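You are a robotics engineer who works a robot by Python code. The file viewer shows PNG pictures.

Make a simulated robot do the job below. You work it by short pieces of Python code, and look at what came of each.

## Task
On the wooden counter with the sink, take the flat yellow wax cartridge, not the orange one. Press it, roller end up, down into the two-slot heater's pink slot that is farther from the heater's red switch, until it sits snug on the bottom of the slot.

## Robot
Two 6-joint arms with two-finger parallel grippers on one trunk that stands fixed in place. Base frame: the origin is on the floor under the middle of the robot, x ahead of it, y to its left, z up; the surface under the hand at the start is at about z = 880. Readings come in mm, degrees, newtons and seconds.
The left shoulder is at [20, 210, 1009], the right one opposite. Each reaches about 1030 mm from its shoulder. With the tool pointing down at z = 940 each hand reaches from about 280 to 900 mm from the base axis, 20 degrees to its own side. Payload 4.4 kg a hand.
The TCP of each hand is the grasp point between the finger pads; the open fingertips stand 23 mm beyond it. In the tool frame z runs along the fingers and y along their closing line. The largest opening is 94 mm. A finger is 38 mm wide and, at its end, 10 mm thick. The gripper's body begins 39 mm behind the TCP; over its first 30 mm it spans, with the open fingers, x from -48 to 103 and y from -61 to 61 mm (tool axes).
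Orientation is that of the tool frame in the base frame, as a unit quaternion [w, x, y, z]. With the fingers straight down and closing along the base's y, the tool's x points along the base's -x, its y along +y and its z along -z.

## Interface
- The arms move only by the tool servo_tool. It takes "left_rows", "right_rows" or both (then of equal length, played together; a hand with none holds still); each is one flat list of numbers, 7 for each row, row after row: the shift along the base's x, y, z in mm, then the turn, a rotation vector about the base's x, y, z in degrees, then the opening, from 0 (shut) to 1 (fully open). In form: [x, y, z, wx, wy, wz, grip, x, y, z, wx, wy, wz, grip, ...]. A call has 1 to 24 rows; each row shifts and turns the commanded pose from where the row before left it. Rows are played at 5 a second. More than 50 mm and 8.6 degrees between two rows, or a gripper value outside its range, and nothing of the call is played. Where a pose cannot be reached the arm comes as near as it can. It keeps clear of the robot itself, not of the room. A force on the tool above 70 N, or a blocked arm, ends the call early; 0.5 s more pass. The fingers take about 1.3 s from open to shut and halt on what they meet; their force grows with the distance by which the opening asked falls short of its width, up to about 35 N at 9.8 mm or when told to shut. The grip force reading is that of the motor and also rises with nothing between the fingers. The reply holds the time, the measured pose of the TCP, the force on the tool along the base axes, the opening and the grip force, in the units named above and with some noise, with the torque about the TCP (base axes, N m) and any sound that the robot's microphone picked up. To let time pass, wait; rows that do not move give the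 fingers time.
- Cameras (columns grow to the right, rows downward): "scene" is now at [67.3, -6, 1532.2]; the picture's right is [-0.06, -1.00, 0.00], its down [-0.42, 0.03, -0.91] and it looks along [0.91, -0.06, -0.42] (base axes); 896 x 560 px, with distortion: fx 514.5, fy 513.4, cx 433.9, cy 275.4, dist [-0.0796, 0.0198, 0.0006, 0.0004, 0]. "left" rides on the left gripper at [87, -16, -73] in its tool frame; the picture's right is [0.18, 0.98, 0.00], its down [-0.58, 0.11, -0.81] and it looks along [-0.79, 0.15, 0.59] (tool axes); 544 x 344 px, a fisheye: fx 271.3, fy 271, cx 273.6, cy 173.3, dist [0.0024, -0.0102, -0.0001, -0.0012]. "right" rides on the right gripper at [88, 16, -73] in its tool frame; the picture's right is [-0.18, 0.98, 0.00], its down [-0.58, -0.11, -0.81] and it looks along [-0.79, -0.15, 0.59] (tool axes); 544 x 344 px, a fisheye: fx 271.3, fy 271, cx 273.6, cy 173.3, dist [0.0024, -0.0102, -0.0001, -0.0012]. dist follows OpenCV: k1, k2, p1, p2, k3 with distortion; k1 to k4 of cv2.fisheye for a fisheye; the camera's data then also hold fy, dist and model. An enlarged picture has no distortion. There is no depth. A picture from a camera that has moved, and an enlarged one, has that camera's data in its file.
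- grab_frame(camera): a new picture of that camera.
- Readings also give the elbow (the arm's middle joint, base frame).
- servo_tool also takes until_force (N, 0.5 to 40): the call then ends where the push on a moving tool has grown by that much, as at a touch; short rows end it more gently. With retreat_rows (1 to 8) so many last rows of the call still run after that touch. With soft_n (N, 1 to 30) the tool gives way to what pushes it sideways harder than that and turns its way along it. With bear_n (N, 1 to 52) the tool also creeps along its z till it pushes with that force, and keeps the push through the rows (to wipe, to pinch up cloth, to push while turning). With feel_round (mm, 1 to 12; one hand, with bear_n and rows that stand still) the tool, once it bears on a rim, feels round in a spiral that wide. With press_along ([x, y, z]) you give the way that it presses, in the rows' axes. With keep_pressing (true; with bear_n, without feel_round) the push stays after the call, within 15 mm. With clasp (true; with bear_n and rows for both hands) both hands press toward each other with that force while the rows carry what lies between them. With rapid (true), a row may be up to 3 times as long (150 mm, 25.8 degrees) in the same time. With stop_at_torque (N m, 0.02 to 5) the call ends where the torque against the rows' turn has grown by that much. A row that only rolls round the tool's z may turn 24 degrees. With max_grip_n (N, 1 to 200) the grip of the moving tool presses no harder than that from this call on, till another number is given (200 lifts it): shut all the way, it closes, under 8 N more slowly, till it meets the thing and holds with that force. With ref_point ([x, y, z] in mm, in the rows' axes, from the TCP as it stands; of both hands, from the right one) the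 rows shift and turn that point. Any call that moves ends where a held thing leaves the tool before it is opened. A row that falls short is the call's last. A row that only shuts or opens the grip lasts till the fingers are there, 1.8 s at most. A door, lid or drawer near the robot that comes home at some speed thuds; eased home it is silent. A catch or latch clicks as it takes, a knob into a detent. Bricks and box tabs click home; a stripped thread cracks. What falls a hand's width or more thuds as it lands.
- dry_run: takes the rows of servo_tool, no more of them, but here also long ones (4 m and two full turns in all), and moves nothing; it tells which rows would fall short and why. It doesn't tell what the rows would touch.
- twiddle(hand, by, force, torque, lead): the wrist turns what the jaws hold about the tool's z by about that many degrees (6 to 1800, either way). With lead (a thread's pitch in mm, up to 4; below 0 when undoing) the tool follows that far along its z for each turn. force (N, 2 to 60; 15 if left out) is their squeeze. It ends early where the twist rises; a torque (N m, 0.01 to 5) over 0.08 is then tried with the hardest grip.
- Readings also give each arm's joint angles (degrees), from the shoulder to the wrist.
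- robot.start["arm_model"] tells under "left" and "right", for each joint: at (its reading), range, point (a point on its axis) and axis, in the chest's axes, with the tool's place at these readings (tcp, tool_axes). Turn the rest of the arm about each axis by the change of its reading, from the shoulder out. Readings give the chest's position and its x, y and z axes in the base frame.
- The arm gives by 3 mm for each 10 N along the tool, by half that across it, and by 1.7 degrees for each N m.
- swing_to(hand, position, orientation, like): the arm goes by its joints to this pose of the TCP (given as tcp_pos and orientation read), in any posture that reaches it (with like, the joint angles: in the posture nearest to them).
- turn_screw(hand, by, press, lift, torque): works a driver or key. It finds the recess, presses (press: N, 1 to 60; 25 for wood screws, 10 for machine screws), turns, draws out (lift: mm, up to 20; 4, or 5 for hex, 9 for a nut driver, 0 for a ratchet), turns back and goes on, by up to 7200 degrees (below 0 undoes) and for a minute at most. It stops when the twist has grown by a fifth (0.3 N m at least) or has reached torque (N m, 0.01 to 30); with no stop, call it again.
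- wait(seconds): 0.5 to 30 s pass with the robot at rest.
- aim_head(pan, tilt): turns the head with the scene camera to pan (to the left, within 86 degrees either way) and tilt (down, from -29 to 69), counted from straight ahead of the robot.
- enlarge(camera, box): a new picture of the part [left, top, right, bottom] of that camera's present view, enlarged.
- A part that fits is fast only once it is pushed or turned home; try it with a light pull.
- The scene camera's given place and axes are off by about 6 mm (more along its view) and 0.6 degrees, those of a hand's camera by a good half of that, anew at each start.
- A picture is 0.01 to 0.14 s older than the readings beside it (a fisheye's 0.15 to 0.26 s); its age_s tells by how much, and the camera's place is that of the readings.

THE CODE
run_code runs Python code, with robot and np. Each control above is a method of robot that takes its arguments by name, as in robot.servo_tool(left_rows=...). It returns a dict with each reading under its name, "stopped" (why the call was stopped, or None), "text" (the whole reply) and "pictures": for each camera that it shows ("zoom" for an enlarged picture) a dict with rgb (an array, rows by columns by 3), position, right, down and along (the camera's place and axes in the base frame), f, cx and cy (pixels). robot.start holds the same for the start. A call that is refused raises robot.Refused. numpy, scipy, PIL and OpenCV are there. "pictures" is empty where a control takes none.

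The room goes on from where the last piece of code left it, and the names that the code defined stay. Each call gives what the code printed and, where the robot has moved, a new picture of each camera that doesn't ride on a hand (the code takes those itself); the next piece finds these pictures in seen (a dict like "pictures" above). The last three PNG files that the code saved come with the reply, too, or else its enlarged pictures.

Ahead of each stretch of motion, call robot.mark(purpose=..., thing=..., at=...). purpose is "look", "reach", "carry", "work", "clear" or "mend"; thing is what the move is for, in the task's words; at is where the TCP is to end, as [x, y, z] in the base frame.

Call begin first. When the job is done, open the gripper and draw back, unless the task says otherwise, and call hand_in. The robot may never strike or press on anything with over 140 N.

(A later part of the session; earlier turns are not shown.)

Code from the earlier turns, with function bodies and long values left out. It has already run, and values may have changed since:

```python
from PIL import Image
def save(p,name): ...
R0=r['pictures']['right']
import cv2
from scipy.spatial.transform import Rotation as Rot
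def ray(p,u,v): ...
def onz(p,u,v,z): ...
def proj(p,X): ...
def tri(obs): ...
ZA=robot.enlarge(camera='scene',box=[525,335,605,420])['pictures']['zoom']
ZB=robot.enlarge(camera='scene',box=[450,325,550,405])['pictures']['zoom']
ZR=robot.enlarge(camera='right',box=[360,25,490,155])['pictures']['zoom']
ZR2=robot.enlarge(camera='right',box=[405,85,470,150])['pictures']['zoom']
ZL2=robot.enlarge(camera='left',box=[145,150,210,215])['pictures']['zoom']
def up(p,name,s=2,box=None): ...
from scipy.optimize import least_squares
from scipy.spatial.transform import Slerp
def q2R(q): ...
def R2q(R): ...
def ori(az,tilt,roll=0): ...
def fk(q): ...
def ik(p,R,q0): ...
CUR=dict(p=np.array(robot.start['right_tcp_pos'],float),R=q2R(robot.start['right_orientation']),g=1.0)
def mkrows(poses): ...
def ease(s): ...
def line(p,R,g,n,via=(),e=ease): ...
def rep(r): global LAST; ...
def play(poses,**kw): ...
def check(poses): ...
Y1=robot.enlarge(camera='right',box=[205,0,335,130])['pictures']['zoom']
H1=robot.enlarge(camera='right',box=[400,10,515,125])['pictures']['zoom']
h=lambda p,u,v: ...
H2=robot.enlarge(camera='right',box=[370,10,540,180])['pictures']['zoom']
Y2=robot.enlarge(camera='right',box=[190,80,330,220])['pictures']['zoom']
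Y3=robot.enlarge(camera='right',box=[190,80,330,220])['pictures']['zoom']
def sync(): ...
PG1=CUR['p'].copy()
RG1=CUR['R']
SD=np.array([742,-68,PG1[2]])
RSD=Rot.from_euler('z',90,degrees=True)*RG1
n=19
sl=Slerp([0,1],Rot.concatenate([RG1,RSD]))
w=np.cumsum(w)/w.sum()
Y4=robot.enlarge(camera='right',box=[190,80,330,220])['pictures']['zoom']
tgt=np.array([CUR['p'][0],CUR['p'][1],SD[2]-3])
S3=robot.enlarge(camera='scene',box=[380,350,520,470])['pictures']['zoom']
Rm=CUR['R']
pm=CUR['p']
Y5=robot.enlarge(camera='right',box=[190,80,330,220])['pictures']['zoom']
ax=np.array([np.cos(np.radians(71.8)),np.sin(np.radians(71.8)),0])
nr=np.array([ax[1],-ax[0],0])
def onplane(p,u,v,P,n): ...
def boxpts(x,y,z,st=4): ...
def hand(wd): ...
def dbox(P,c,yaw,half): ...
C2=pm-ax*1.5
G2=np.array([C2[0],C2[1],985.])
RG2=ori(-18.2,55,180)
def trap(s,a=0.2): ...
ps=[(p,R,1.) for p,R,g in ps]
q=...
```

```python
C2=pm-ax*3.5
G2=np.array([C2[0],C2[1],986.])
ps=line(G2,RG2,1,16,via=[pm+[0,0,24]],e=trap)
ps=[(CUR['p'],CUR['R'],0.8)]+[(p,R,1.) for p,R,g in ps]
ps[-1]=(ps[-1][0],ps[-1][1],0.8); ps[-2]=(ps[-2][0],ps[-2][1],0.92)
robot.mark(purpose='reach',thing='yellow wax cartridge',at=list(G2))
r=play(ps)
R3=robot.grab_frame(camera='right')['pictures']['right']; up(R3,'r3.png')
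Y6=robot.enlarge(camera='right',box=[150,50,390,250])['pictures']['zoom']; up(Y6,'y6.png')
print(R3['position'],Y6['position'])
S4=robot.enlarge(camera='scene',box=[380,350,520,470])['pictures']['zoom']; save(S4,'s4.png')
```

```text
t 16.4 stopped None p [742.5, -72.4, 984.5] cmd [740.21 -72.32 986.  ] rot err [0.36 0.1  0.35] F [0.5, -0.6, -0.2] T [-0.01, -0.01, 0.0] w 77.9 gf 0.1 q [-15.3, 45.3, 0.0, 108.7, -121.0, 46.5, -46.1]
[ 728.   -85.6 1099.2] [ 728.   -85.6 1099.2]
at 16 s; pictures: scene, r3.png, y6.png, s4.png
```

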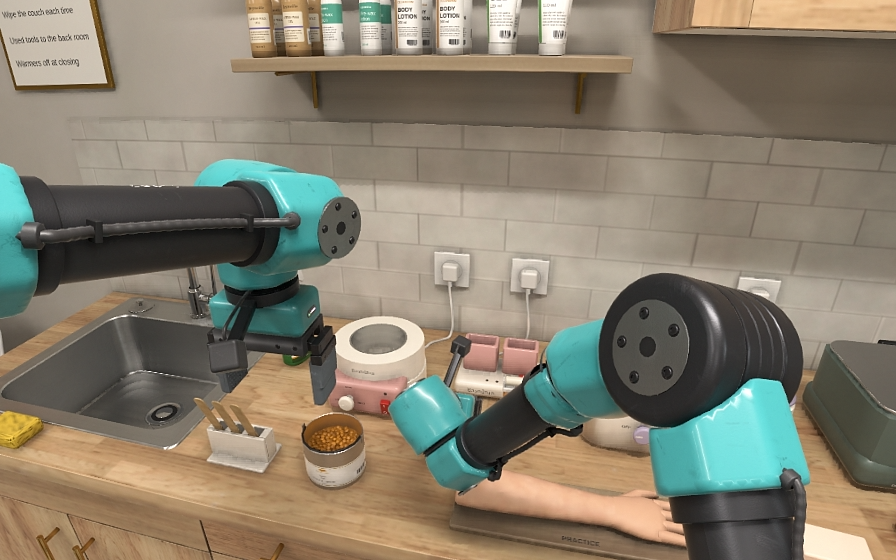

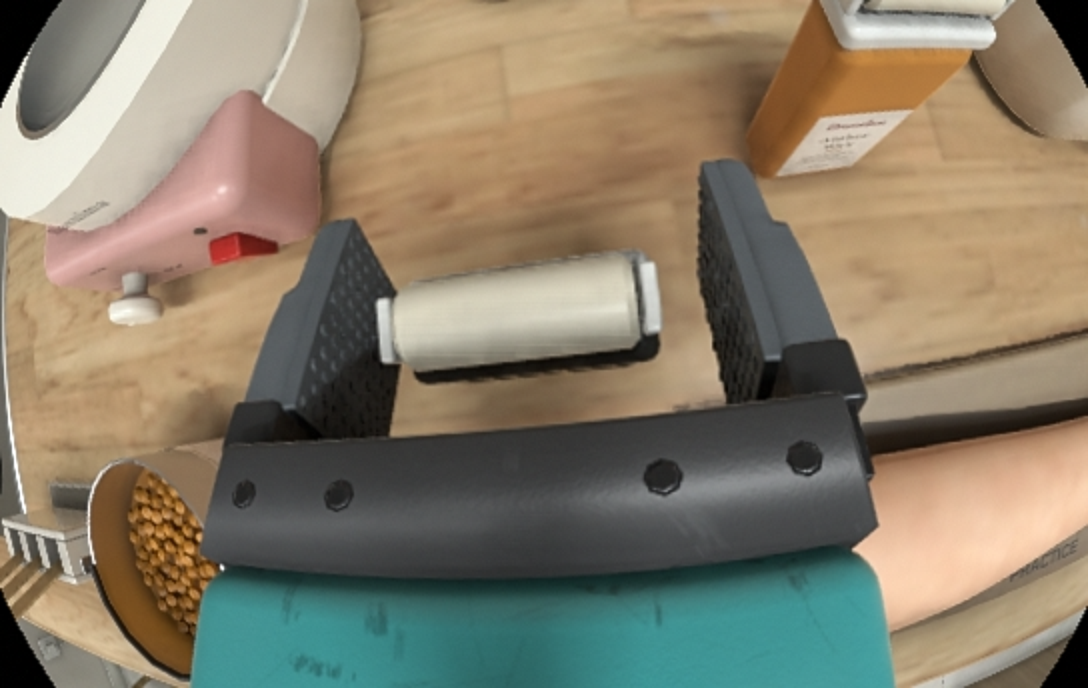

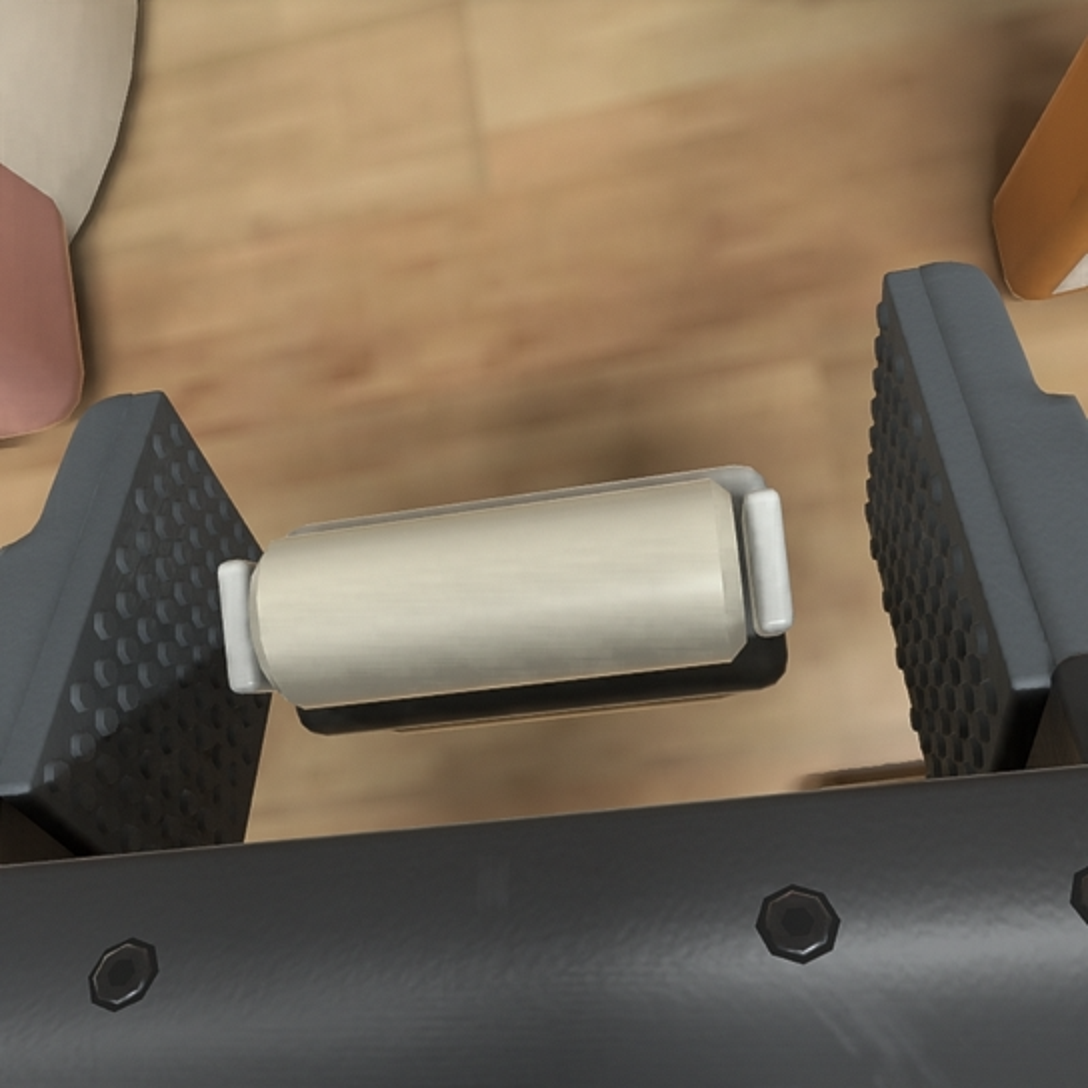

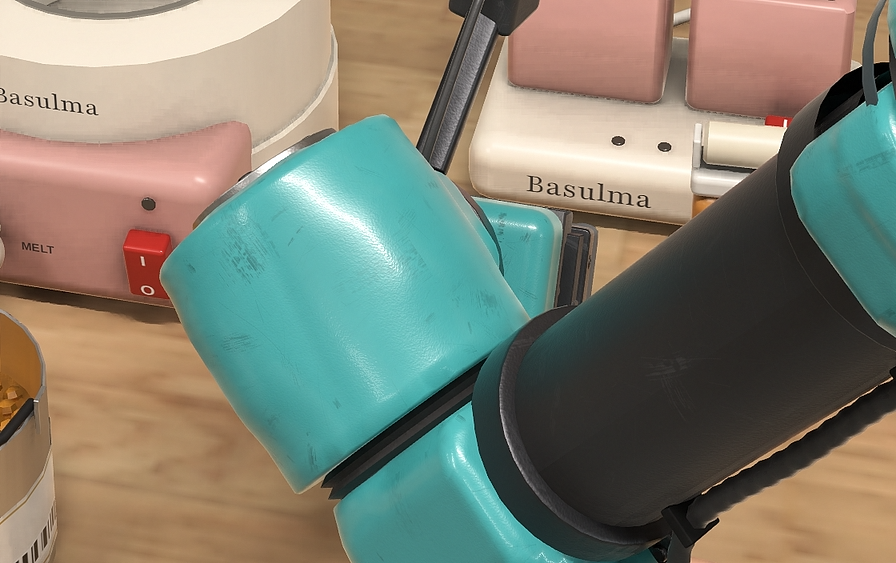

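```python
sync()
Rm=CUR['R'];pm=CUR['p']
Rz=Rot.from_euler('z',18.2,degrees=True)
for z in (1006,1009,1012):
    a=np.array([onz(*h(Y6,*uv),z) for uv in [(217,563),(232,694),(777,487),(795,631)]])
    d=(a[0]+a[1]-a[2]-a[3])/2
    print(z,a.mean(0),Rz.apply(a.mean(0)-pm),np.linalg.norm(d),np.degrees(np.arctan2(d[1],d[0])))
zt=Rm.apply([0,0,1])
f=[onplane(*h(Y6,*uv),pm+23*zt,zt) for uv in [(162,391),(886,273)]]
print([Rm.inv().apply(k-pm) for k in f]); d=f[0]-f[1]; print(np.degrees(np.arctan2(d[1],d[0])), Rm.apply([0,-1,0]))
L1=robot.grab_frame(camera='left')['pictures']['left']; up(L1,'l1.png')
```

```text
1006 [ 742.88  -69.14 1006.  ] [-0.66  3.21 21.5 ] 51.97308494725481 72.23557019645418
1009 [ 742.4   -69.67 1009.  ] [-0.95  2.56 24.5 ] 50.300131569124325 72.23557019645406
1012 [ 741.92  -70.2  1012.  ] [-1.24  1.9  27.5 ] 48.62717819099378 72.2355701964542
[array([ 18.22, -43.73,  23.  ]), array([18.59, 37.31, 23.  ])]
72.30343069486469 [0.31 0.95 0.01]
at 16 s; pictures: l1.png
```

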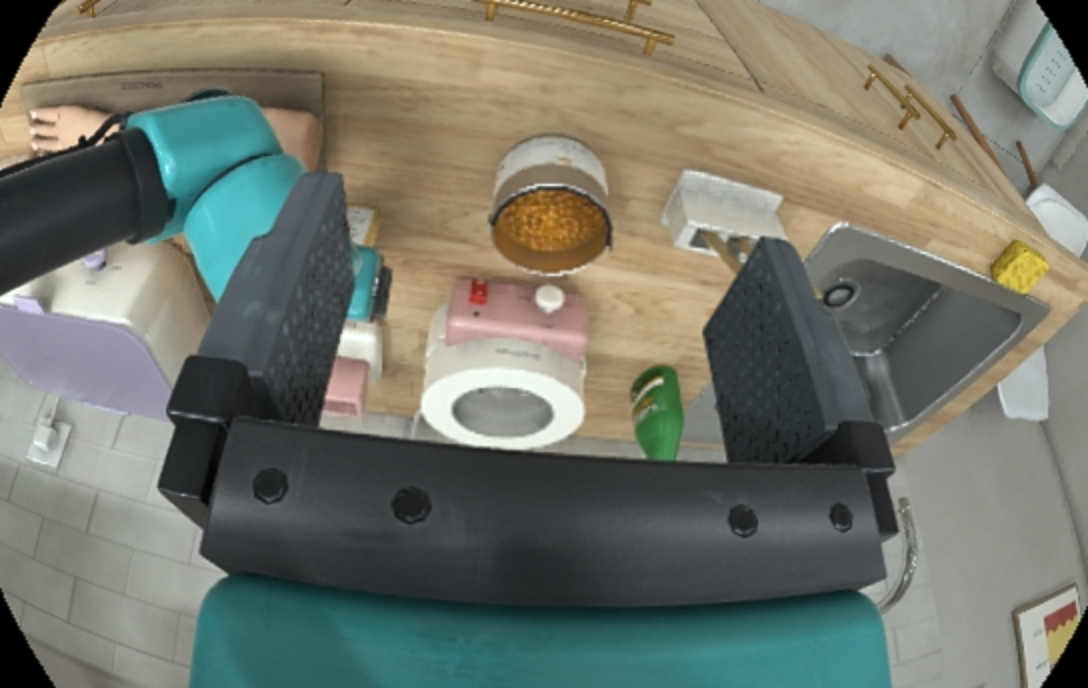

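```python
r=play([(CUR['p'],CUR['R'],0.0)],max_grip_n=200)
sync(); PG2=CUR['p'].copy(); RG2m=CUR['R']
Y7=robot.enlarge(camera='right',box=[150,50,390,250])['pictures']['zoom']
SLOT=np.array([951.,-157.,978.]); AZ=-16.5
u=np.array([np.cos(np.radians(AZ)),np.sin(np.radians(AZ)),0]); v=np.array([-u[1],u[0],0])
HOV=SLOT-u*68; HOV[2]=PG2[2]+(978-880)+18
RH=Rot.from_euler('z',AZ+17.8,degrees=True)*RG2m
ps=line(HOV,RH,0,11,via=[PG2+[5,-2,90],HOV-u*80])
check(ps)
if 45<LAST['right_grip_width']<54:
    robot.mark(purpose='carry',thing='yellow wax cartridge',at=[951,-157,1088])
    r=play(ps)
    R4=robot.grab_frame(camera='right')['pictures']['right']; up(R4,'r4.png')
    H3=robot.enlarge(camera='right',box=[190,30,340,180])['pictures']['zoom']; up(H3,'h3.png')
    Y8=robot.enlarge(camera='right',box=[150,50,390,250])['pictures']['zoom']
    Image.fromarray(np.hstack([Y6['rgb'],Y7['rgb'],Y8['rgb']])).save('y678.png')
    print(R4['position'],H3['position'],Y8['position'])
```

```text
t 17.5 stopped None p [742.3, -72.2, 984.6] cmd [742.5 -72.4 984.5] rot err [ 0.05 -0.01 -0.1 ] F [0.6, -0.6, -0.6] T [0.01, -0.04, 0.01] w 49.6 gf 34.9 q [-15.3, 45.3, 0.0, 108.7, -121.1, 46.4, -46.1]
max step 27.878080633873314 0.1767843726521441
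every row is in reach
t 20.1 stopped None p [885.5, -136.5, 1101.1] cmd [ 885.8  -137.69 1100.6 ] rot err [ 0.05  0.1  -0.1 ] F [0.2, -0.3, -1.9] T [0.0, -0.03, 0.0] w 49.6 gf 35.3 q [-13.3, 49.6, 0.0, 76.4, -91.6, 35.8, -87.2]
[ 873.9 -151.3 1215.2] [ 873.9 -151.3 1215.2] [ 873.9 -151.3 1215.2]
at 20 s; pictures: scene, r4.png, h3.png, y678.png
```

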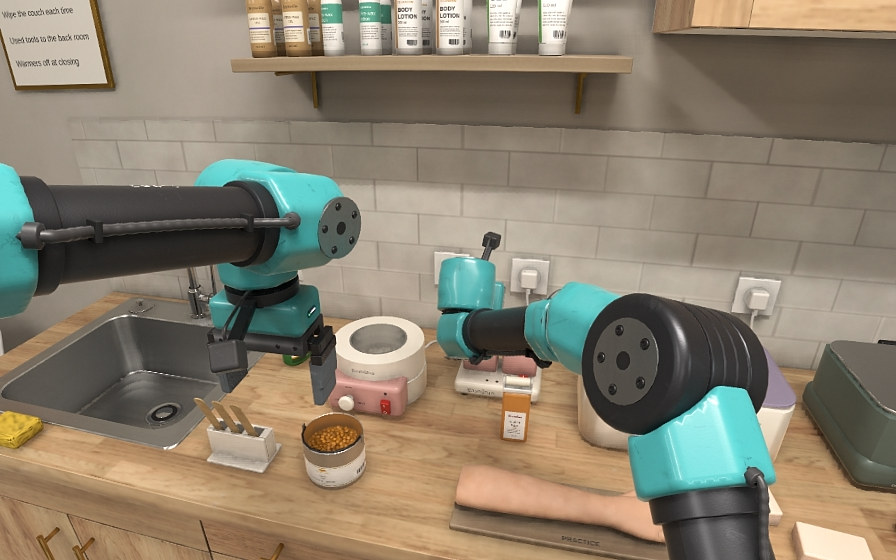

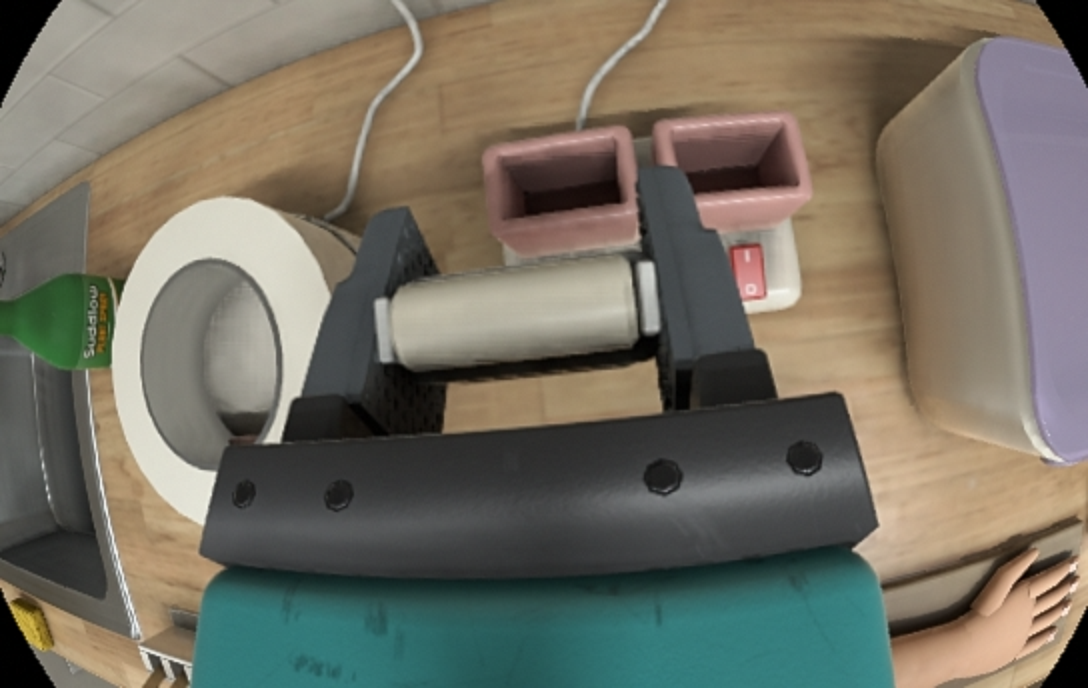

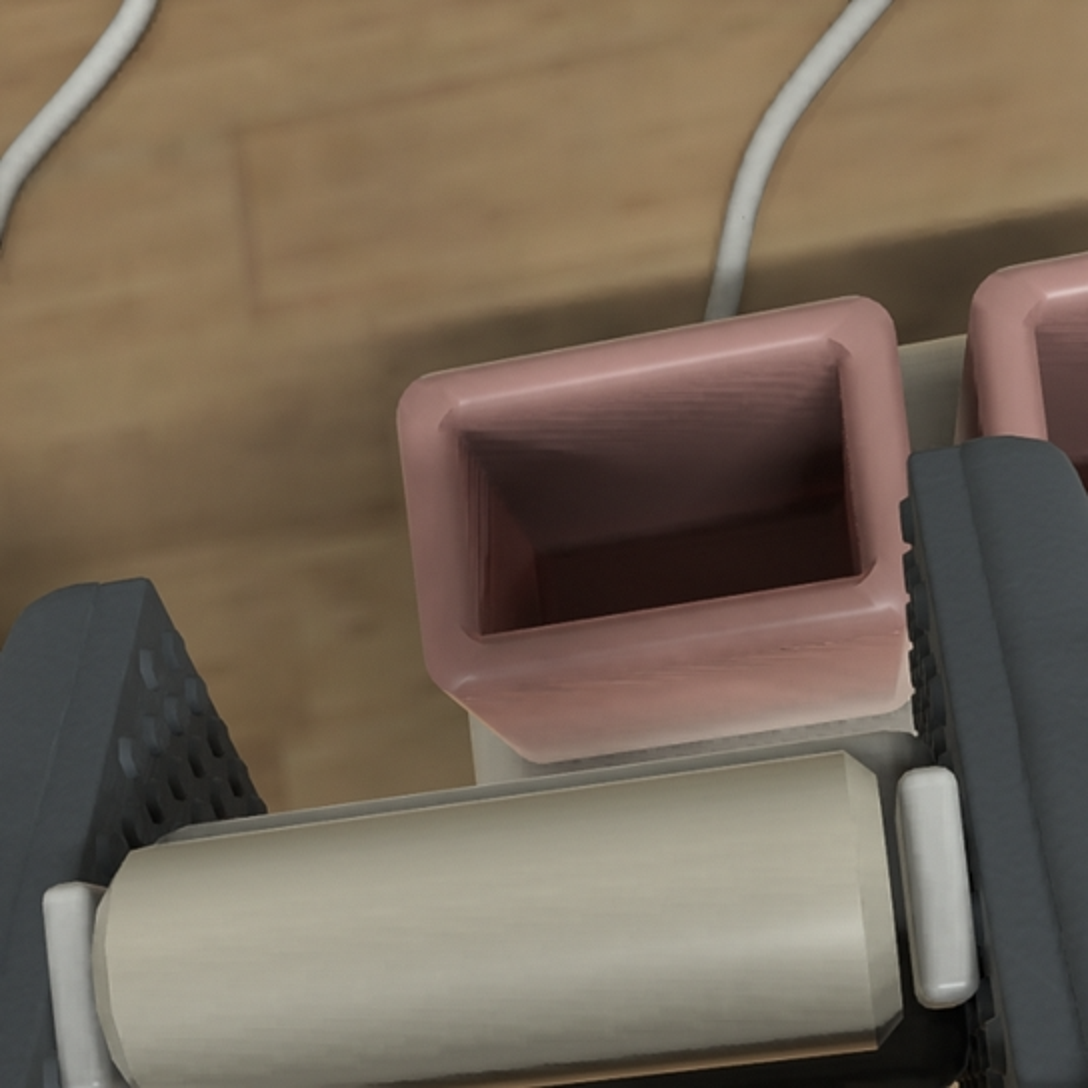

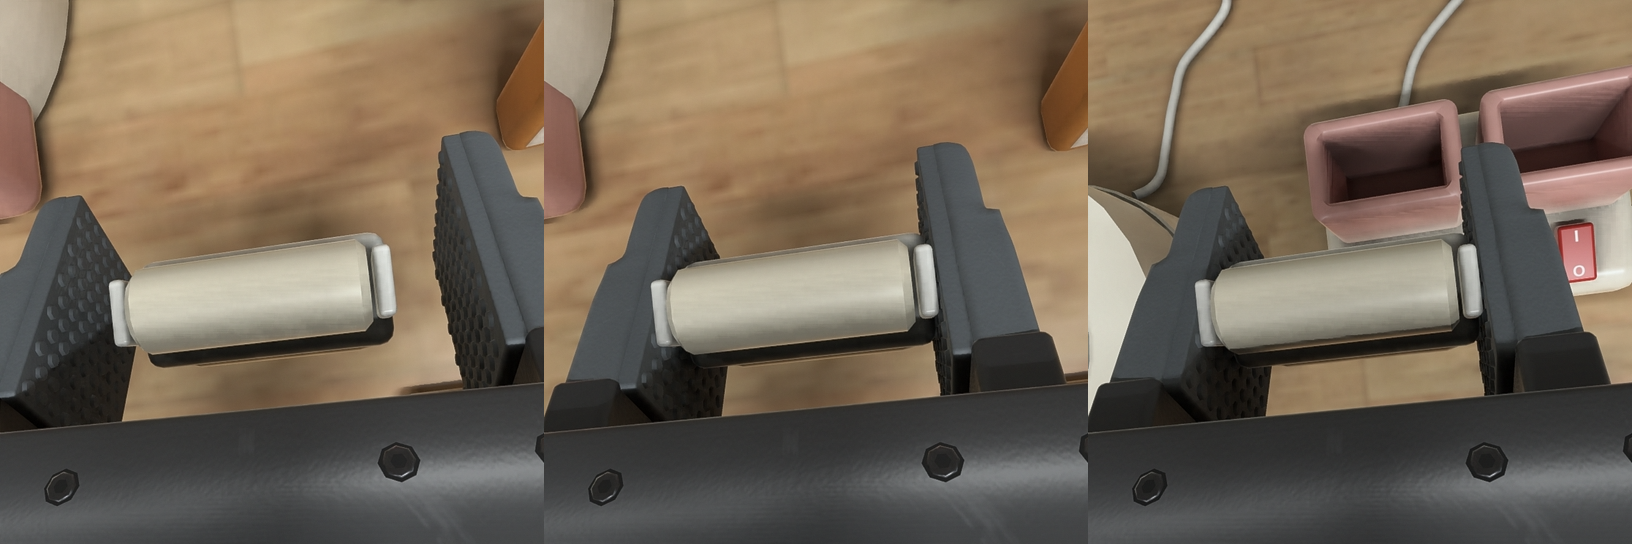

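```python
H4=robot.enlarge(camera='right',box=[236,52,324,140])['pictures']['zoom']
H5=robot.enlarge(camera='right',box=[315,50,425,160])['pictures']['zoom']
def upg(p,name,gm=0.6):
    a=(255*(p['rgb']/255.)**gm).astype(np.uint8); Image.fromarray(a).resize((a.shape[1]*2,a.shape[0]*2),Image.BICUBIC).save(name)
upg(H4,'h4.png'); upg(H5,'h5.png')
ZL3=robot.enlarge(camera='left',box=[145,170,210,235])['pictures']['zoom']; up(ZL3,'zl3.png')
print(H4['position'],H5['position'],H4['along']*100,H3['along']*100)
```

```text
[ 873.9 -151.3 1215.2] [ 873.9 -151.3 1215.2] [  6.75  14.12 -98.77] [  6.75  14.12 -98.77]
at 20 s; pictures: h4.png, h5.png, zl3.png
```

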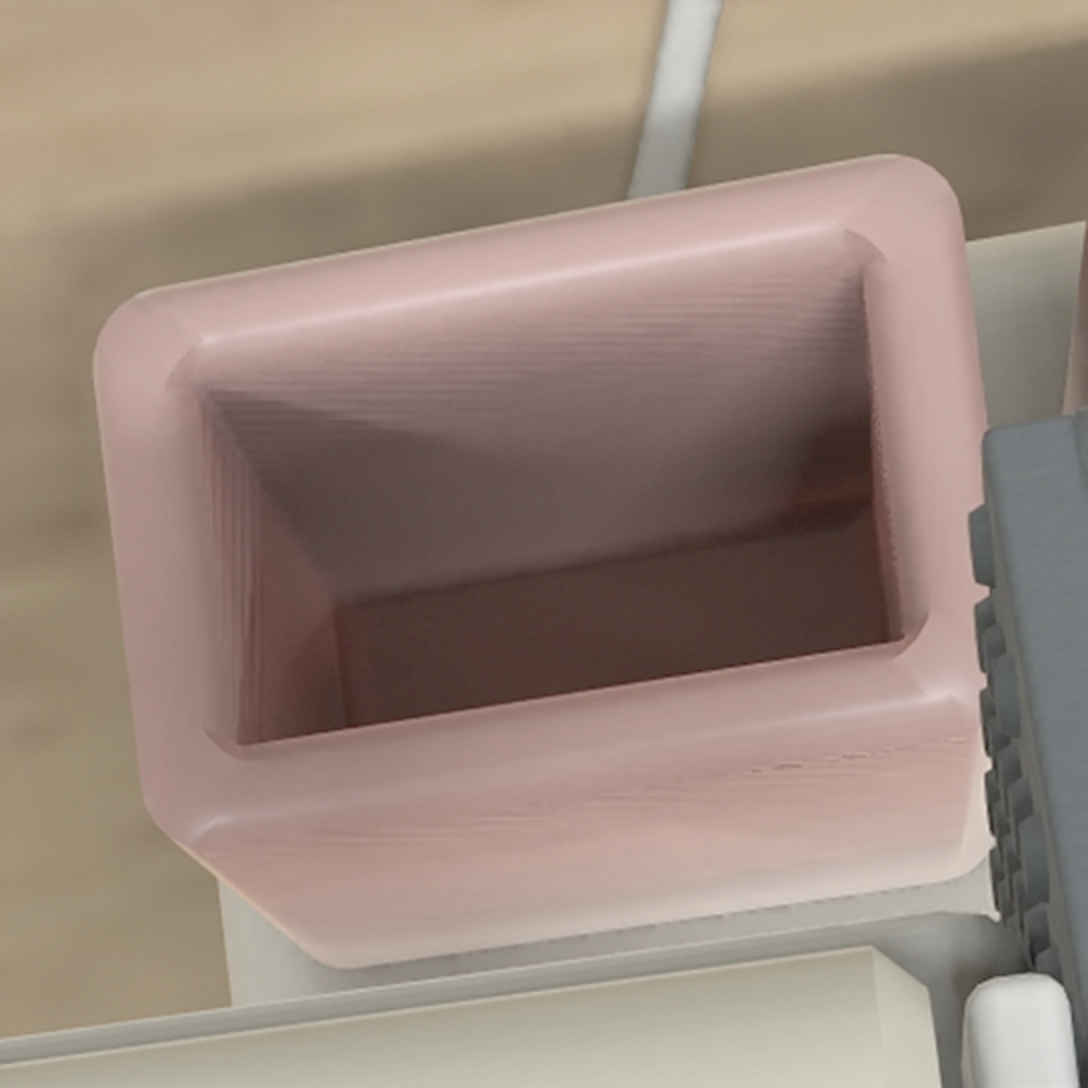

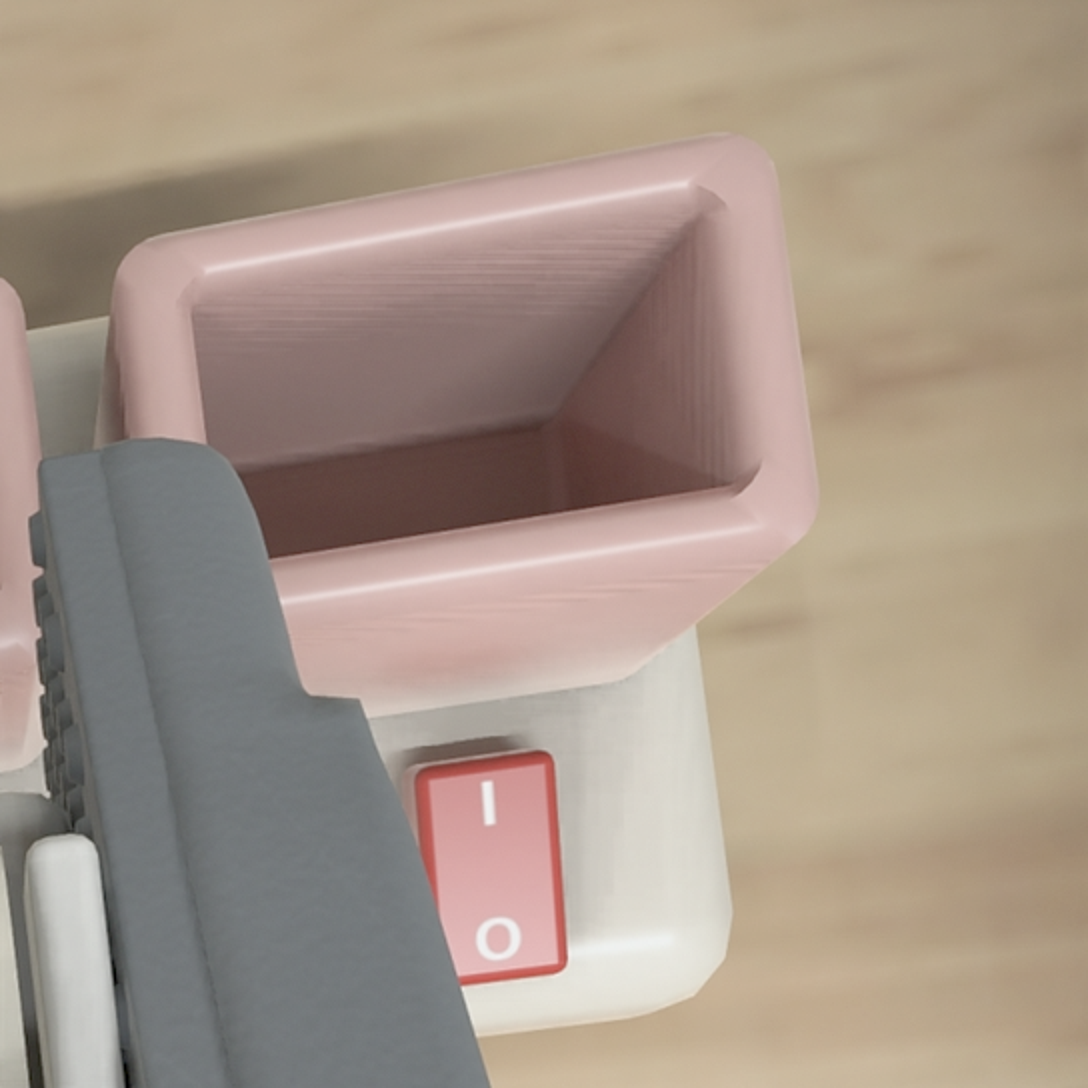

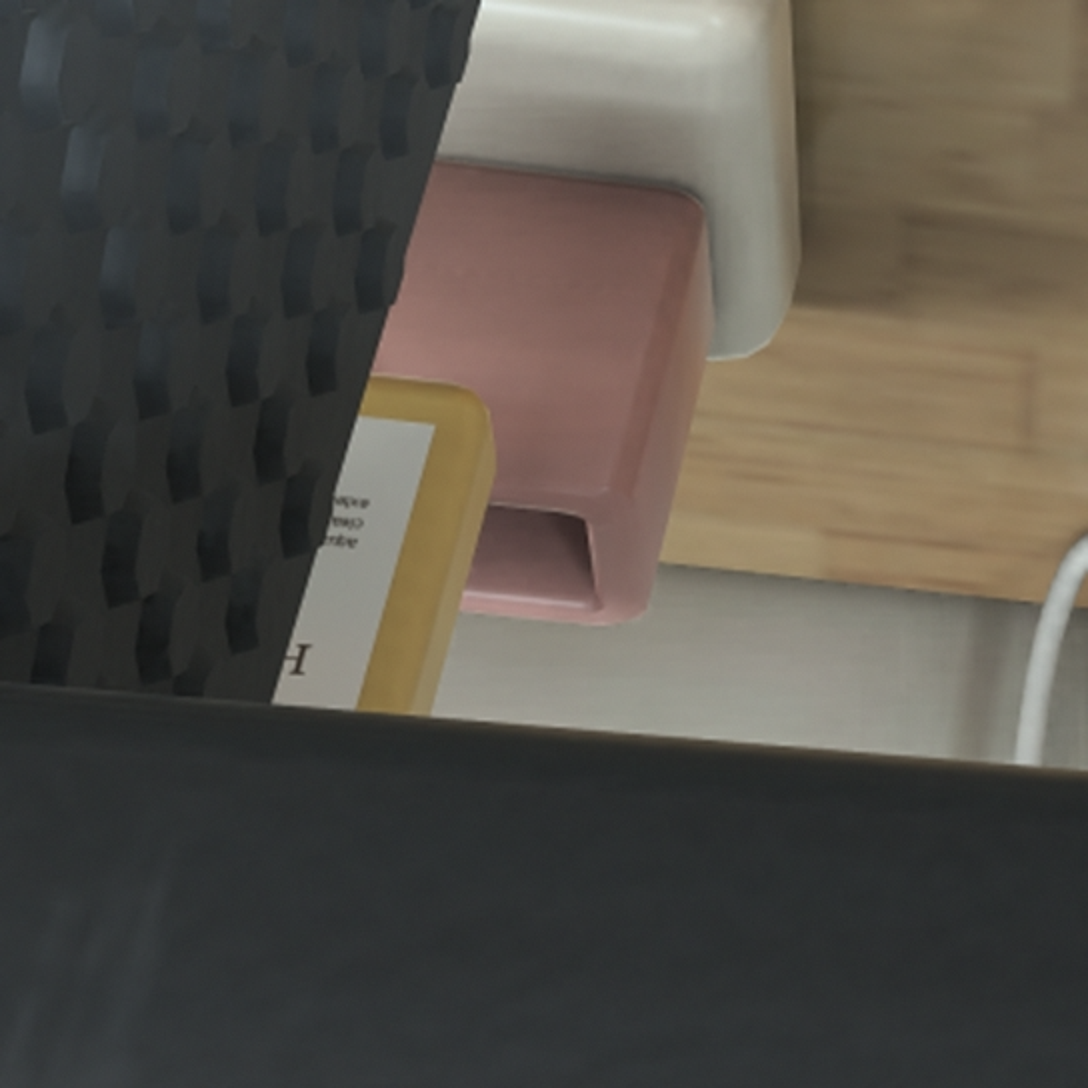

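```python
sync(); PH=CUR['p'].copy(); RHm=CUR['R']
def camR(p): 
    M=np.stack([p['right'],p['down'],p['along']],1); U,_,Vt=np.linalg.svd(M); return U@Vt
def corr(p,e):
    M=camR(p); M2=M@Rot.from_rotvec(np.radians(e[3:])).as_matrix()
    q=dict(p); q.update(position=np.array(p['position'])+M@e[:3],right=M2[:,0],down=M2[:,1],along=M2[:,2]); return q
def cid(p):
    if abs(p['position'][0]-67.3)<1: return 1
    if abs(p['position'][0]-425.5)<2: return 2
    return 0
OBS={
'dotL':[(ZB,355.5,386.5),h(ZR2,387,390),h(H1,335,281),h(H2,611,678)],
'dotR':[(ZB,425.5,396),h(ZR2,262,405),h(H1,202,311),h(H2,512,700)],
'O':[h(H2,299,752),h(H5,498,939)],
'I':[h(H2,283,832),h(H5,488,782),(ZA,171,264.5)],
'oFR':[h(ZR2,388,771),h(H1,298,702),h(H2,580,971),h(H4,966,712)],
'B':[(ZB,217,464),h(ZR2,610,210),h(H1,611,28),h(H2,836,491),h(ZL2,597,217)],
'tTL':[(ZA,434,153),h(Y1,578,515),h(Y2,628,700)],
'tTR':[(ZA,475,157),h(Y1,422,538),h(Y2,358,728)],
'tBL':[(ZA,432,185),h(Y1,572,404),h(Y2,615,461)],
'tBR':[(ZA,471,190),h(Y1,421,427),h(Y2,364,491)],
'lTL':[(S3,703,285),(ZR,225,218),h(R3,820,117)],
'lTR':[(S3,799,294),(ZR,158,232),h(R3,911,110)],
'lBL':[(S3,696,409),(ZR,186,172),h(R3,777,175)],
'lBR':[(S3,790,420),(ZR,125,184),h(R3,848,167)],
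}
names=list(OBS)
X0=np.array([tri(OBS[k])[0] for k in names])
PSD=np.array([741.3,-69.0,992.7]); RSDm=Rot.from_rotvec(np.radians([0.05,0.21,0.02]))*RSD
P6=np.array([742.5,-72.4,984.5]); R6=Rot.from_rotvec(np.radians([0.36,0.1,0.35]))*RG2
P1=np.array([841.2,-297.6,1064.3]); R1r=Rot.from_rotvec(np.radians([-0.17,0.19,0.21]))*ori(-17,12)
FING=[(h(Y6,162,391),P6,R6,-77.9),(h(Y6,886,273),P6,R6,77.9),(h(Y1,163,880),P1,R1r,-39.5),(h(Y1,805,773),P1,R1r,39.5),(h(H3,149,578),PH,RHm,-49.6),(h(H3,909,454),PH,RHm,49.6),(h(Y2,260,177),PG1,RG1,-33.1),(h(Y2,846,79),PG1,RG1,33.1)]
def rres(o,X,E,s):
    p=corr(o[0],E[cid(o[0])]); c,d=ray(p,o[1],o[2]); return np.cross(X-c,d)/s
def res(x):
    E=x[:18].reshape(3,6); F=x[18:21]; X=x[21:].reshape(-1,3); out=[]
    out+=[E[0]/[2,2,2.5,.25,.25,.25],E[1]/[3.5,3.5,6,.4,.4,.4],E[2]/[2,2,2.5,.25,.25,.25],(F-[18.7,0.8,22.7])/[.7,.7,.7]]
    for k,P in zip(names,X):
        for o in OBS[k]: out.append(rres(o,P,E,0.3+0.0005*np.linalg.norm(P-o[0]['position'])))
    for o,p,R,w in FING: out.append(rres(o,p+R.apply([F[0],w/2+np.sign(w)*F[1],F[2]]),E,0.4))
    for k,uv in (('tTL',(790,625)),('tTR',(775,493))):
        P=PSD+(RSDm*RG1.inv()).apply(X[names.index(k)]-PG1); out.append(rres(h(Y6,*uv),P,E,0.7))
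    return np.concatenate(out)
s=least_squares(res,np.r_[np.zeros(18),18.7,.8,22.7,X0.ravel()])
E=s.x[:18].reshape(3,6); print(E,s.x[18:21],np.sqrt(np.mean(s.fun**2)),np.abs(s.fun).max())
cov=np.linalg.inv(s.jac.T@s.jac); print(np.sqrt(np.diag(cov))[:18].reshape(3,6))
for k,P in zip(names,s.x[21:].reshape(-1,3)): print(k,P,[round(float(np.linalg.norm(rres(o,P,E,1))),2) for o in OBS[k]])
C=lambda o:(corr(o[0],E[cid(o[0])]),o[1],o[2])
```

```text
[[ 2.82 -0.13  1.35  0.06  0.15  0.05]
 [-1.89 -1.1  -4.43  0.23 -0.    0.12]
 [ 0.28 -1.37  0.05  0.23  0.05  0.09]] [18.41  0.68 22.3 ] 0.7990454560050816 4.064026213686631
[[0.21 0.45 0.59 0.08 0.05 0.11]
 [2.84 2.88 3.06 0.16 0.17 0.19]
 [1.73 1.67 2.43 0.16 0.16 0.24]]
dotL [ 897.84 -161.45  920.26] [0.69, 0.21, 0.44, 0.22]
dotR [ 892.12 -180.67  920.46] [0.58, 0.19, 0.4, 0.22]
O [ 877.77 -226.82  923.76] [0.03, 0.04]
I [ 897.15 -232.57  928.84] [0.17, 0.1, 0.71]
oFR [ 926.67 -179.23  977.5 ] [0.26, 0.89, 0.56, 0.59]
B [ 893.58 -121.29  899.54] [0.54, 0.27, 0.33, 0.21, 0.14]
tTL [ 834.11 -288.3  1010.44] [0.94, 0.04, 0.24]
tTR [ 830.56 -298.92 1010.43] [0.54, 0.08, 0.11]
tBL [ 833.87 -288.23  999.36] [0.44, 0.02, 0.1]
tBR [ 830.26 -298.71  999.36] [0.25, 0.1, 0.07]
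lTL [ 767.61 -171.68  948.51] [0.42, 0.15, 0.08]
lTR [ 759.77 -206.05  948.35] [0.92, 0.59, 0.57]
lBL [ 767.28 -172.24  890.13] [0.72, 0.34, 0.33]
lBR [ 759.72 -206.1   887.92] [1.35, 0.34, 0.49]
at 20 s; pictures: none, as the robot has not moved
```

```python
Rz=Rot.from_euler('z',16.5,degrees=True)
loc=lambda P:Rz.apply(P-np.array([951,-157,0]))
def edge(o1,o2,z):
    a,b=loc(onz(*C(o1),z)),loc(onz(*C(o2),z)); d=b-a
    return a,b,round((np.degrees(np.arctan2(d[1],d[0]))+45)%90-45,2)
for z in (977,979):
    print('z',z)
    print('outer back',edge(h(H4,150,291),h(H4,875,156),z))
    print('outer left',edge(h(H4,94,370),h(H4,143,795),z))
    print('outer right',edge(h(H4,962,220),h(H4,988,425),z))
    print('inner front',edge(h(H4,245,745),h(H4,895,641),z))
    print('inner right',edge(h(H4,863,275),h(H4,903,630),z))
    print('inner left',edge(h(H4,200,392),h(H4,240,740),z))
    print('both back',edge(h(H4,150,291),h(H5,715,133),z))
    print('both inner front',edge(h(H4,245,745),h(H5,730,487),z))
# rim height from the shallow views
for z in (979,980,981,982):
    print(z,'H2 inner front',edge(h(H2,610,985),h(H2,850,954),z),'H2 back',edge(h(H2,500,1051),h(H2,700,1030),z))
    print(z,'H1 inner front',edge(h(H1,335,727),h(H1,660,674),z),'H1 back',edge(h(H1,200,878),h(H1,520,834),z))
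for z in (915,918,921,924):
    print(z,'floor back',edge(h(H4,350,610),h(H4,780,541),z),'floor left',edge(h(H4,335,612),h(H4,346,722),z),'sleeve foot',edge(h(H4,350,967),h(H4,950,878),z))
for z in (1007,1009,1011):
    zz=z+PH[2]-PG2[2]
    a=np.array([onz(*C(o),zz) for o in [h(H3,42,888),h(H3,956,766),h(H3,980,1003)]])
    print(z,Rz.apply(a-PH))
    a=np.array([onz(*C(h(Y6,*uv)),z) for uv in [(217,563),(232,694),(777,487),(795,631)]])
    d=(a[0]+a[1]-a[2]-a[3])/2
    print(Rz.apply(a.mean(0)-P6),np.linalg.norm(d),np.degrees(np.arctan2(d[1],d[0])))
print('turn since grasp',np.degrees((RHm*RG2m.inv()).as_rotvec()),np.degrees(Rot.from_matrix(camR(Y8)@camR(Y7).T).as_rotvec()),np.degrees(Rot.from_matrix(camR(Y7)@camR(Y6).T).as_rotvec()))
```

```text
z 977
outer back (array([ 27.75,  32.47, 977.  ]), array([ 28.15, -26.42, 977.  ]), np.float64(0.39))
outer left (array([ 22.14,  37.83, 977.  ]), array([-12.99,  37.64, 977.  ]), np.float64(0.31))
outer right (array([ 21.96, -32.48, 977.  ]), array([  5.69, -32.62, 977.  ]), np.float64(0.51))
inner front (array([-10.22,  28.79, 977.  ]), array([ -9.94, -23.62, 977.  ]), np.float64(0.3))
inner right (array([ 19.02, -24.43, 977.  ]), array([ -9.18, -24.33, 977.  ]), np.float64(-0.21))
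inner left (array([ 18.85,  29.27, 977.  ]), array([ -9.76,  29.15, 977.  ]), np.float64(0.24))
both back (array([ 27.75,  32.47, 977.  ]), array([  28.55, -107.33,  977.  ]), np.float64(0.33))
both inner front (array([-10.22,  28.79, 977.  ]), array([  -9.74, -104.38,  977.  ]), np.float64(0.21))
z 979
outer back (array([ 26.87,  32.04, 979.  ]), array([ 27.27, -26.35, 979.  ]), np.float64(0.39))
outer left (array([ 21.31,  37.35, 979.  ]), array([-13.52,  37.16, 979.  ]), np.float64(0.31))
outer right (array([ 21.13, -32.36, 979.  ]), array([  5.  , -32.51, 979.  ]), np.float64(0.51))
inner front (array([-10.78,  28.38, 979.  ]), array([-10.5 , -23.58, 979.  ]), np.float64(0.3))
inner right (array([ 18.22, -24.39, 979.  ]), array([ -9.75, -24.28, 979.  ]), np.float64(-0.21))
inner left (array([ 18.05,  28.86, 979.  ]), array([-10.32,  28.74, 979.  ]), np.float64(0.24))
both back (array([ 26.87,  32.04, 979.  ]), array([  27.66, -106.59,  979.  ]), np.float64(0.33))
both inner front (array([-10.78,  28.38, 979.  ]), array([ -10.3 , -103.65,  979.  ]), np.float64(0.21))
979 H2 inner front (array([ -9.01, -16.5 , 979.  ]), array([ -9.34,  31.46, 979.  ]), np.float64(0.4)) H2 back (array([ 29.72, -18.78, 979.  ]), array([ 30.73,  35.64, 979.  ]), np.float64(-1.07))
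979 H1 inner front (array([-12.65, -20.71, 979.  ]), array([-12.97,  27.52, 979.  ]), np.float64(0.38)) H1 back (array([ 24.63, -26.66, 979.  ]), array([ 24.99,  31.74, 979.  ]), np.float64(-0.35))
980 H2 inner front (array([-11.09, -18.45, 980.  ]), array([-11.42,  28.78, 980.  ]), np.float64(0.4)) H2 back (array([ 27.05, -20.69, 980.  ]), array([ 28.05,  32.9 , 980.  ]), np.float64(-1.07))
980 H1 inner front (array([-13.73, -21.61, 980.  ]), array([-14.05,  26.26, 980.  ]), np.float64(0.38)) H1 back (array([ 23.28, -27.53, 980.  ]), array([ 23.63,  30.46, 980.  ]), np.float64(-0.35))
981 H2 inner front (array([-13.17, -20.39, 981.  ]), array([-13.49,  26.11, 981.  ]), np.float64(0.4)) H2 back (array([ 24.38, -22.6 , 981.  ]), array([ 25.37,  30.16, 981.  ]), np.float64(-1.07))
981 H1 inner front (array([-14.82, -22.52, 981.  ]), array([-15.14,  25.01, 981.  ]), np.float64(0.38)) H1 back (array([ 21.92, -28.39, 981.  ]), array([ 22.27,  29.17, 981.  ]), np.float64(-0.35))
982 H2 inner front (array([-15.25, -22.34, 982.  ]), array([-15.56,  23.43, 982.  ]), np.float64(0.4)) H2 back (array([ 21.72, -24.51, 982.  ]), array([ 22.68,  27.42, 982.  ]), np.float64(-1.07))
982 H1 inner front (array([-15.91, -23.43, 982.  ]), array([-16.22,  23.76, 982.  ]), np.float64(0.38)) H1 back (array([ 20.57, -29.25, 982.  ]), array([ 20.91,  27.89, 982.  ]), np.float64(-0.35))
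915 floor back (array([ 18.96,  28.98, 915.  ]), array([ 18.95, -14.78, 915.  ]), np.float64(-0.01)) floor left (array([ 19.  ,  30.54, 915.  ]), array([  7.7 ,  30.67, 915.  ]), np.float64(-0.67)) sleeve foot (array([-17.11,  33.06, 915.  ]), array([-16.75, -27.46, 915.  ]), np.float64(0.34))
918 floor back (array([ 18. ,  28.5, 918. ]), array([ 18.  , -14.82, 918.  ]), np.float64(-0.01)) floor left (array([ 18.05,  30.04, 918.  ]), array([  6.86,  30.17, 918.  ]), np.float64(-0.67)) sleeve foot (array([-17.7 ,  32.53, 918.  ]), array([-17.34, -27.38, 918.  ]), np.float64(0.34))
921 floor back (array([ 17.05,  28.02, 921.  ]), array([ 17.05, -14.86, 921.  ]), np.float64(-0.01)) floor left (array([ 17.09,  29.54, 921.  ]), array([  6.02,  29.67, 921.  ]), np.float64(-0.67)) sleeve foot (array([-18.29,  32.01, 921.  ]), array([-17.93, -27.29, 921.  ]), np.float64(0.34))
924 floor back (array([ 16.1 ,  27.54, 924.  ]), array([ 16.09, -14.9 , 924.  ]), np.float64(-0.01)) floor left (array([ 16.14,  29.05, 924.  ]), array([  5.18,  29.17, 924.  ]), np.float64(-0.67)) sleeve foot (array([-18.88,  31.49, 924.  ]), array([-18.53, -27.21, 924.  ]), np.float64(0.34))
1007 [[  7.54  24.65  22.4 ]
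 [  7.38 -25.71  22.4 ]
 [ -4.86 -25.52  22.4 ]]
[-0.99 -0.23 22.5 ] 50.37394773388188 72.19422828538792
1009 [[  7.21  23.66  24.4 ]
 [  7.06 -25.58  24.4 ]
 [ -4.91 -25.39  24.4 ]]
[-1.19 -0.65 24.5 ] 49.259853387034006 72.19422828538804
1011 [[  6.89  22.66  26.4 ]
 [  6.73 -25.46  26.4 ]
 [ -4.96 -25.27  26.4 ]]
[-1.4  -1.08 26.5 ] 48.14575904018617 72.19422828538795
turn since grasp [0.05 0.1  1.2 ] [0.07 0.24 1.15] [ 0.06 -0.02  0.01]
at 20 s; pictures: none, as the robot has not moved
```

```python
g=robot.grab_frame(camera='right'); print(g.keys(), g['text'])
def rel(p,P,R): return R.inv().apply(np.array(p['position'])-P), (R.inv()*Rot.from_matrix(camR(p)))
refs=[rel(R0,np.array(robot.start['right_tcp_pos']),q2R(robot.start['right_orientation'])),rel(Y3,PG1,RG1),rel(Y5,PSD,RSDm),rel(Y7,PG2,RG2m)]
for t,R in refs+[rel(Y1,P1,R1r),rel(Y6,P6,R6),rel(H3,PH,RHm)]: print(t,np.degrees((refs[0][1].inv()*R).as_rotvec()))
TC=np.mean([t for t,R in refs],0); RC=Rot.concatenate([R for t,R in refs]).mean()
def tcp_of(p):
    R=Rot.from_matrix(camR(p))*RC.inv(); return np.array(p['position'])-R.apply(TC),R
for p in (Y1,Y4,Y6,Y7,H3,g['pictures']['right']): print(tcp_of(p)[0])
```

```text
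dict_keys(['stopped', 'text', 'taken', 'pictures']) taken
[ 86.23  16.44 -74.1 ] [0. 0. 0.]
[ 87.15  15.42 -72.41] [ 0.04 -0.1  -0.18]
[ 87.25  14.93 -73.36] [-0.05 -0.12 -0.23]
[ 88.18  16.36 -73.99] [ 0.12  0.   -0.16]
[ 86.91  15.93 -73.81] [-0.02  0.05 -0.11]
[ 88.17  16.39 -74.15] [ 0.13  0.01 -0.05]
[ 89.24  16.75 -71.62] [-0.01  0.04 -0.09]
[ 841.58 -297.35 1064.79]
[743.09 -68.78 997.51]
[742.45 -73.18 985.68]
[742.38 -72.97 985.69]
[ 887.65 -138.35 1101.65]
[ 887.65 -138.35 1101.65]
at 20 s; pictures: none, as the robot has not moved
```

```python
T1=PH+u*72.3+v*1.9+[0,0,-9]
RI=Rot.from_rotvec(np.radians([-0.06,-0.17,0.45]))*RHm
ps=line(T1,RI,0,7,via=[PH+u*50])
check(ps)
robot.mark(purpose='carry',thing='yellow wax cartridge',at=list(T1))
r=play(ps); sync()
H6=robot.enlarge(camera='right',box=[335,90,455,210])['pictures']['zoom']; upg(H6,'h6.png')
ZL4=robot.enlarge(camera='left',box=[145,170,210,235])['pictures']['zoom']; up(ZL4,'zl4.png')
S5=robot.enlarge(camera='scene',box=[440,310,550,400])['pictures']['zoom']; save(S5,'s5.png')
print(tcp_of(H6)[0],Rz.apply(tcp_of(H6)[0]-tcp_of(H3)[0]))
```

```text
max step 16.36580934828549 0.1031721952161502
every row is in reach
t 21.9 stopped None p [955.4, -157.1, 1091.8] cmd [ 955.36 -155.21 1092.1 ] rot err [-0.35 -0.13  0.01] F [0.4, -0.3, -1.5] T [0.04, -0.04, 0.0] w 49.6 gf 34.4 q [-11.9, 60.5, 0.0, 54.0, -76.8, 35.6, -107.1]
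[ 956.56 -157.98 1092.85] [71.65  0.76 -8.79]
at 22 s; pictures: scene, h6.png, zl4.png, s5.png
```

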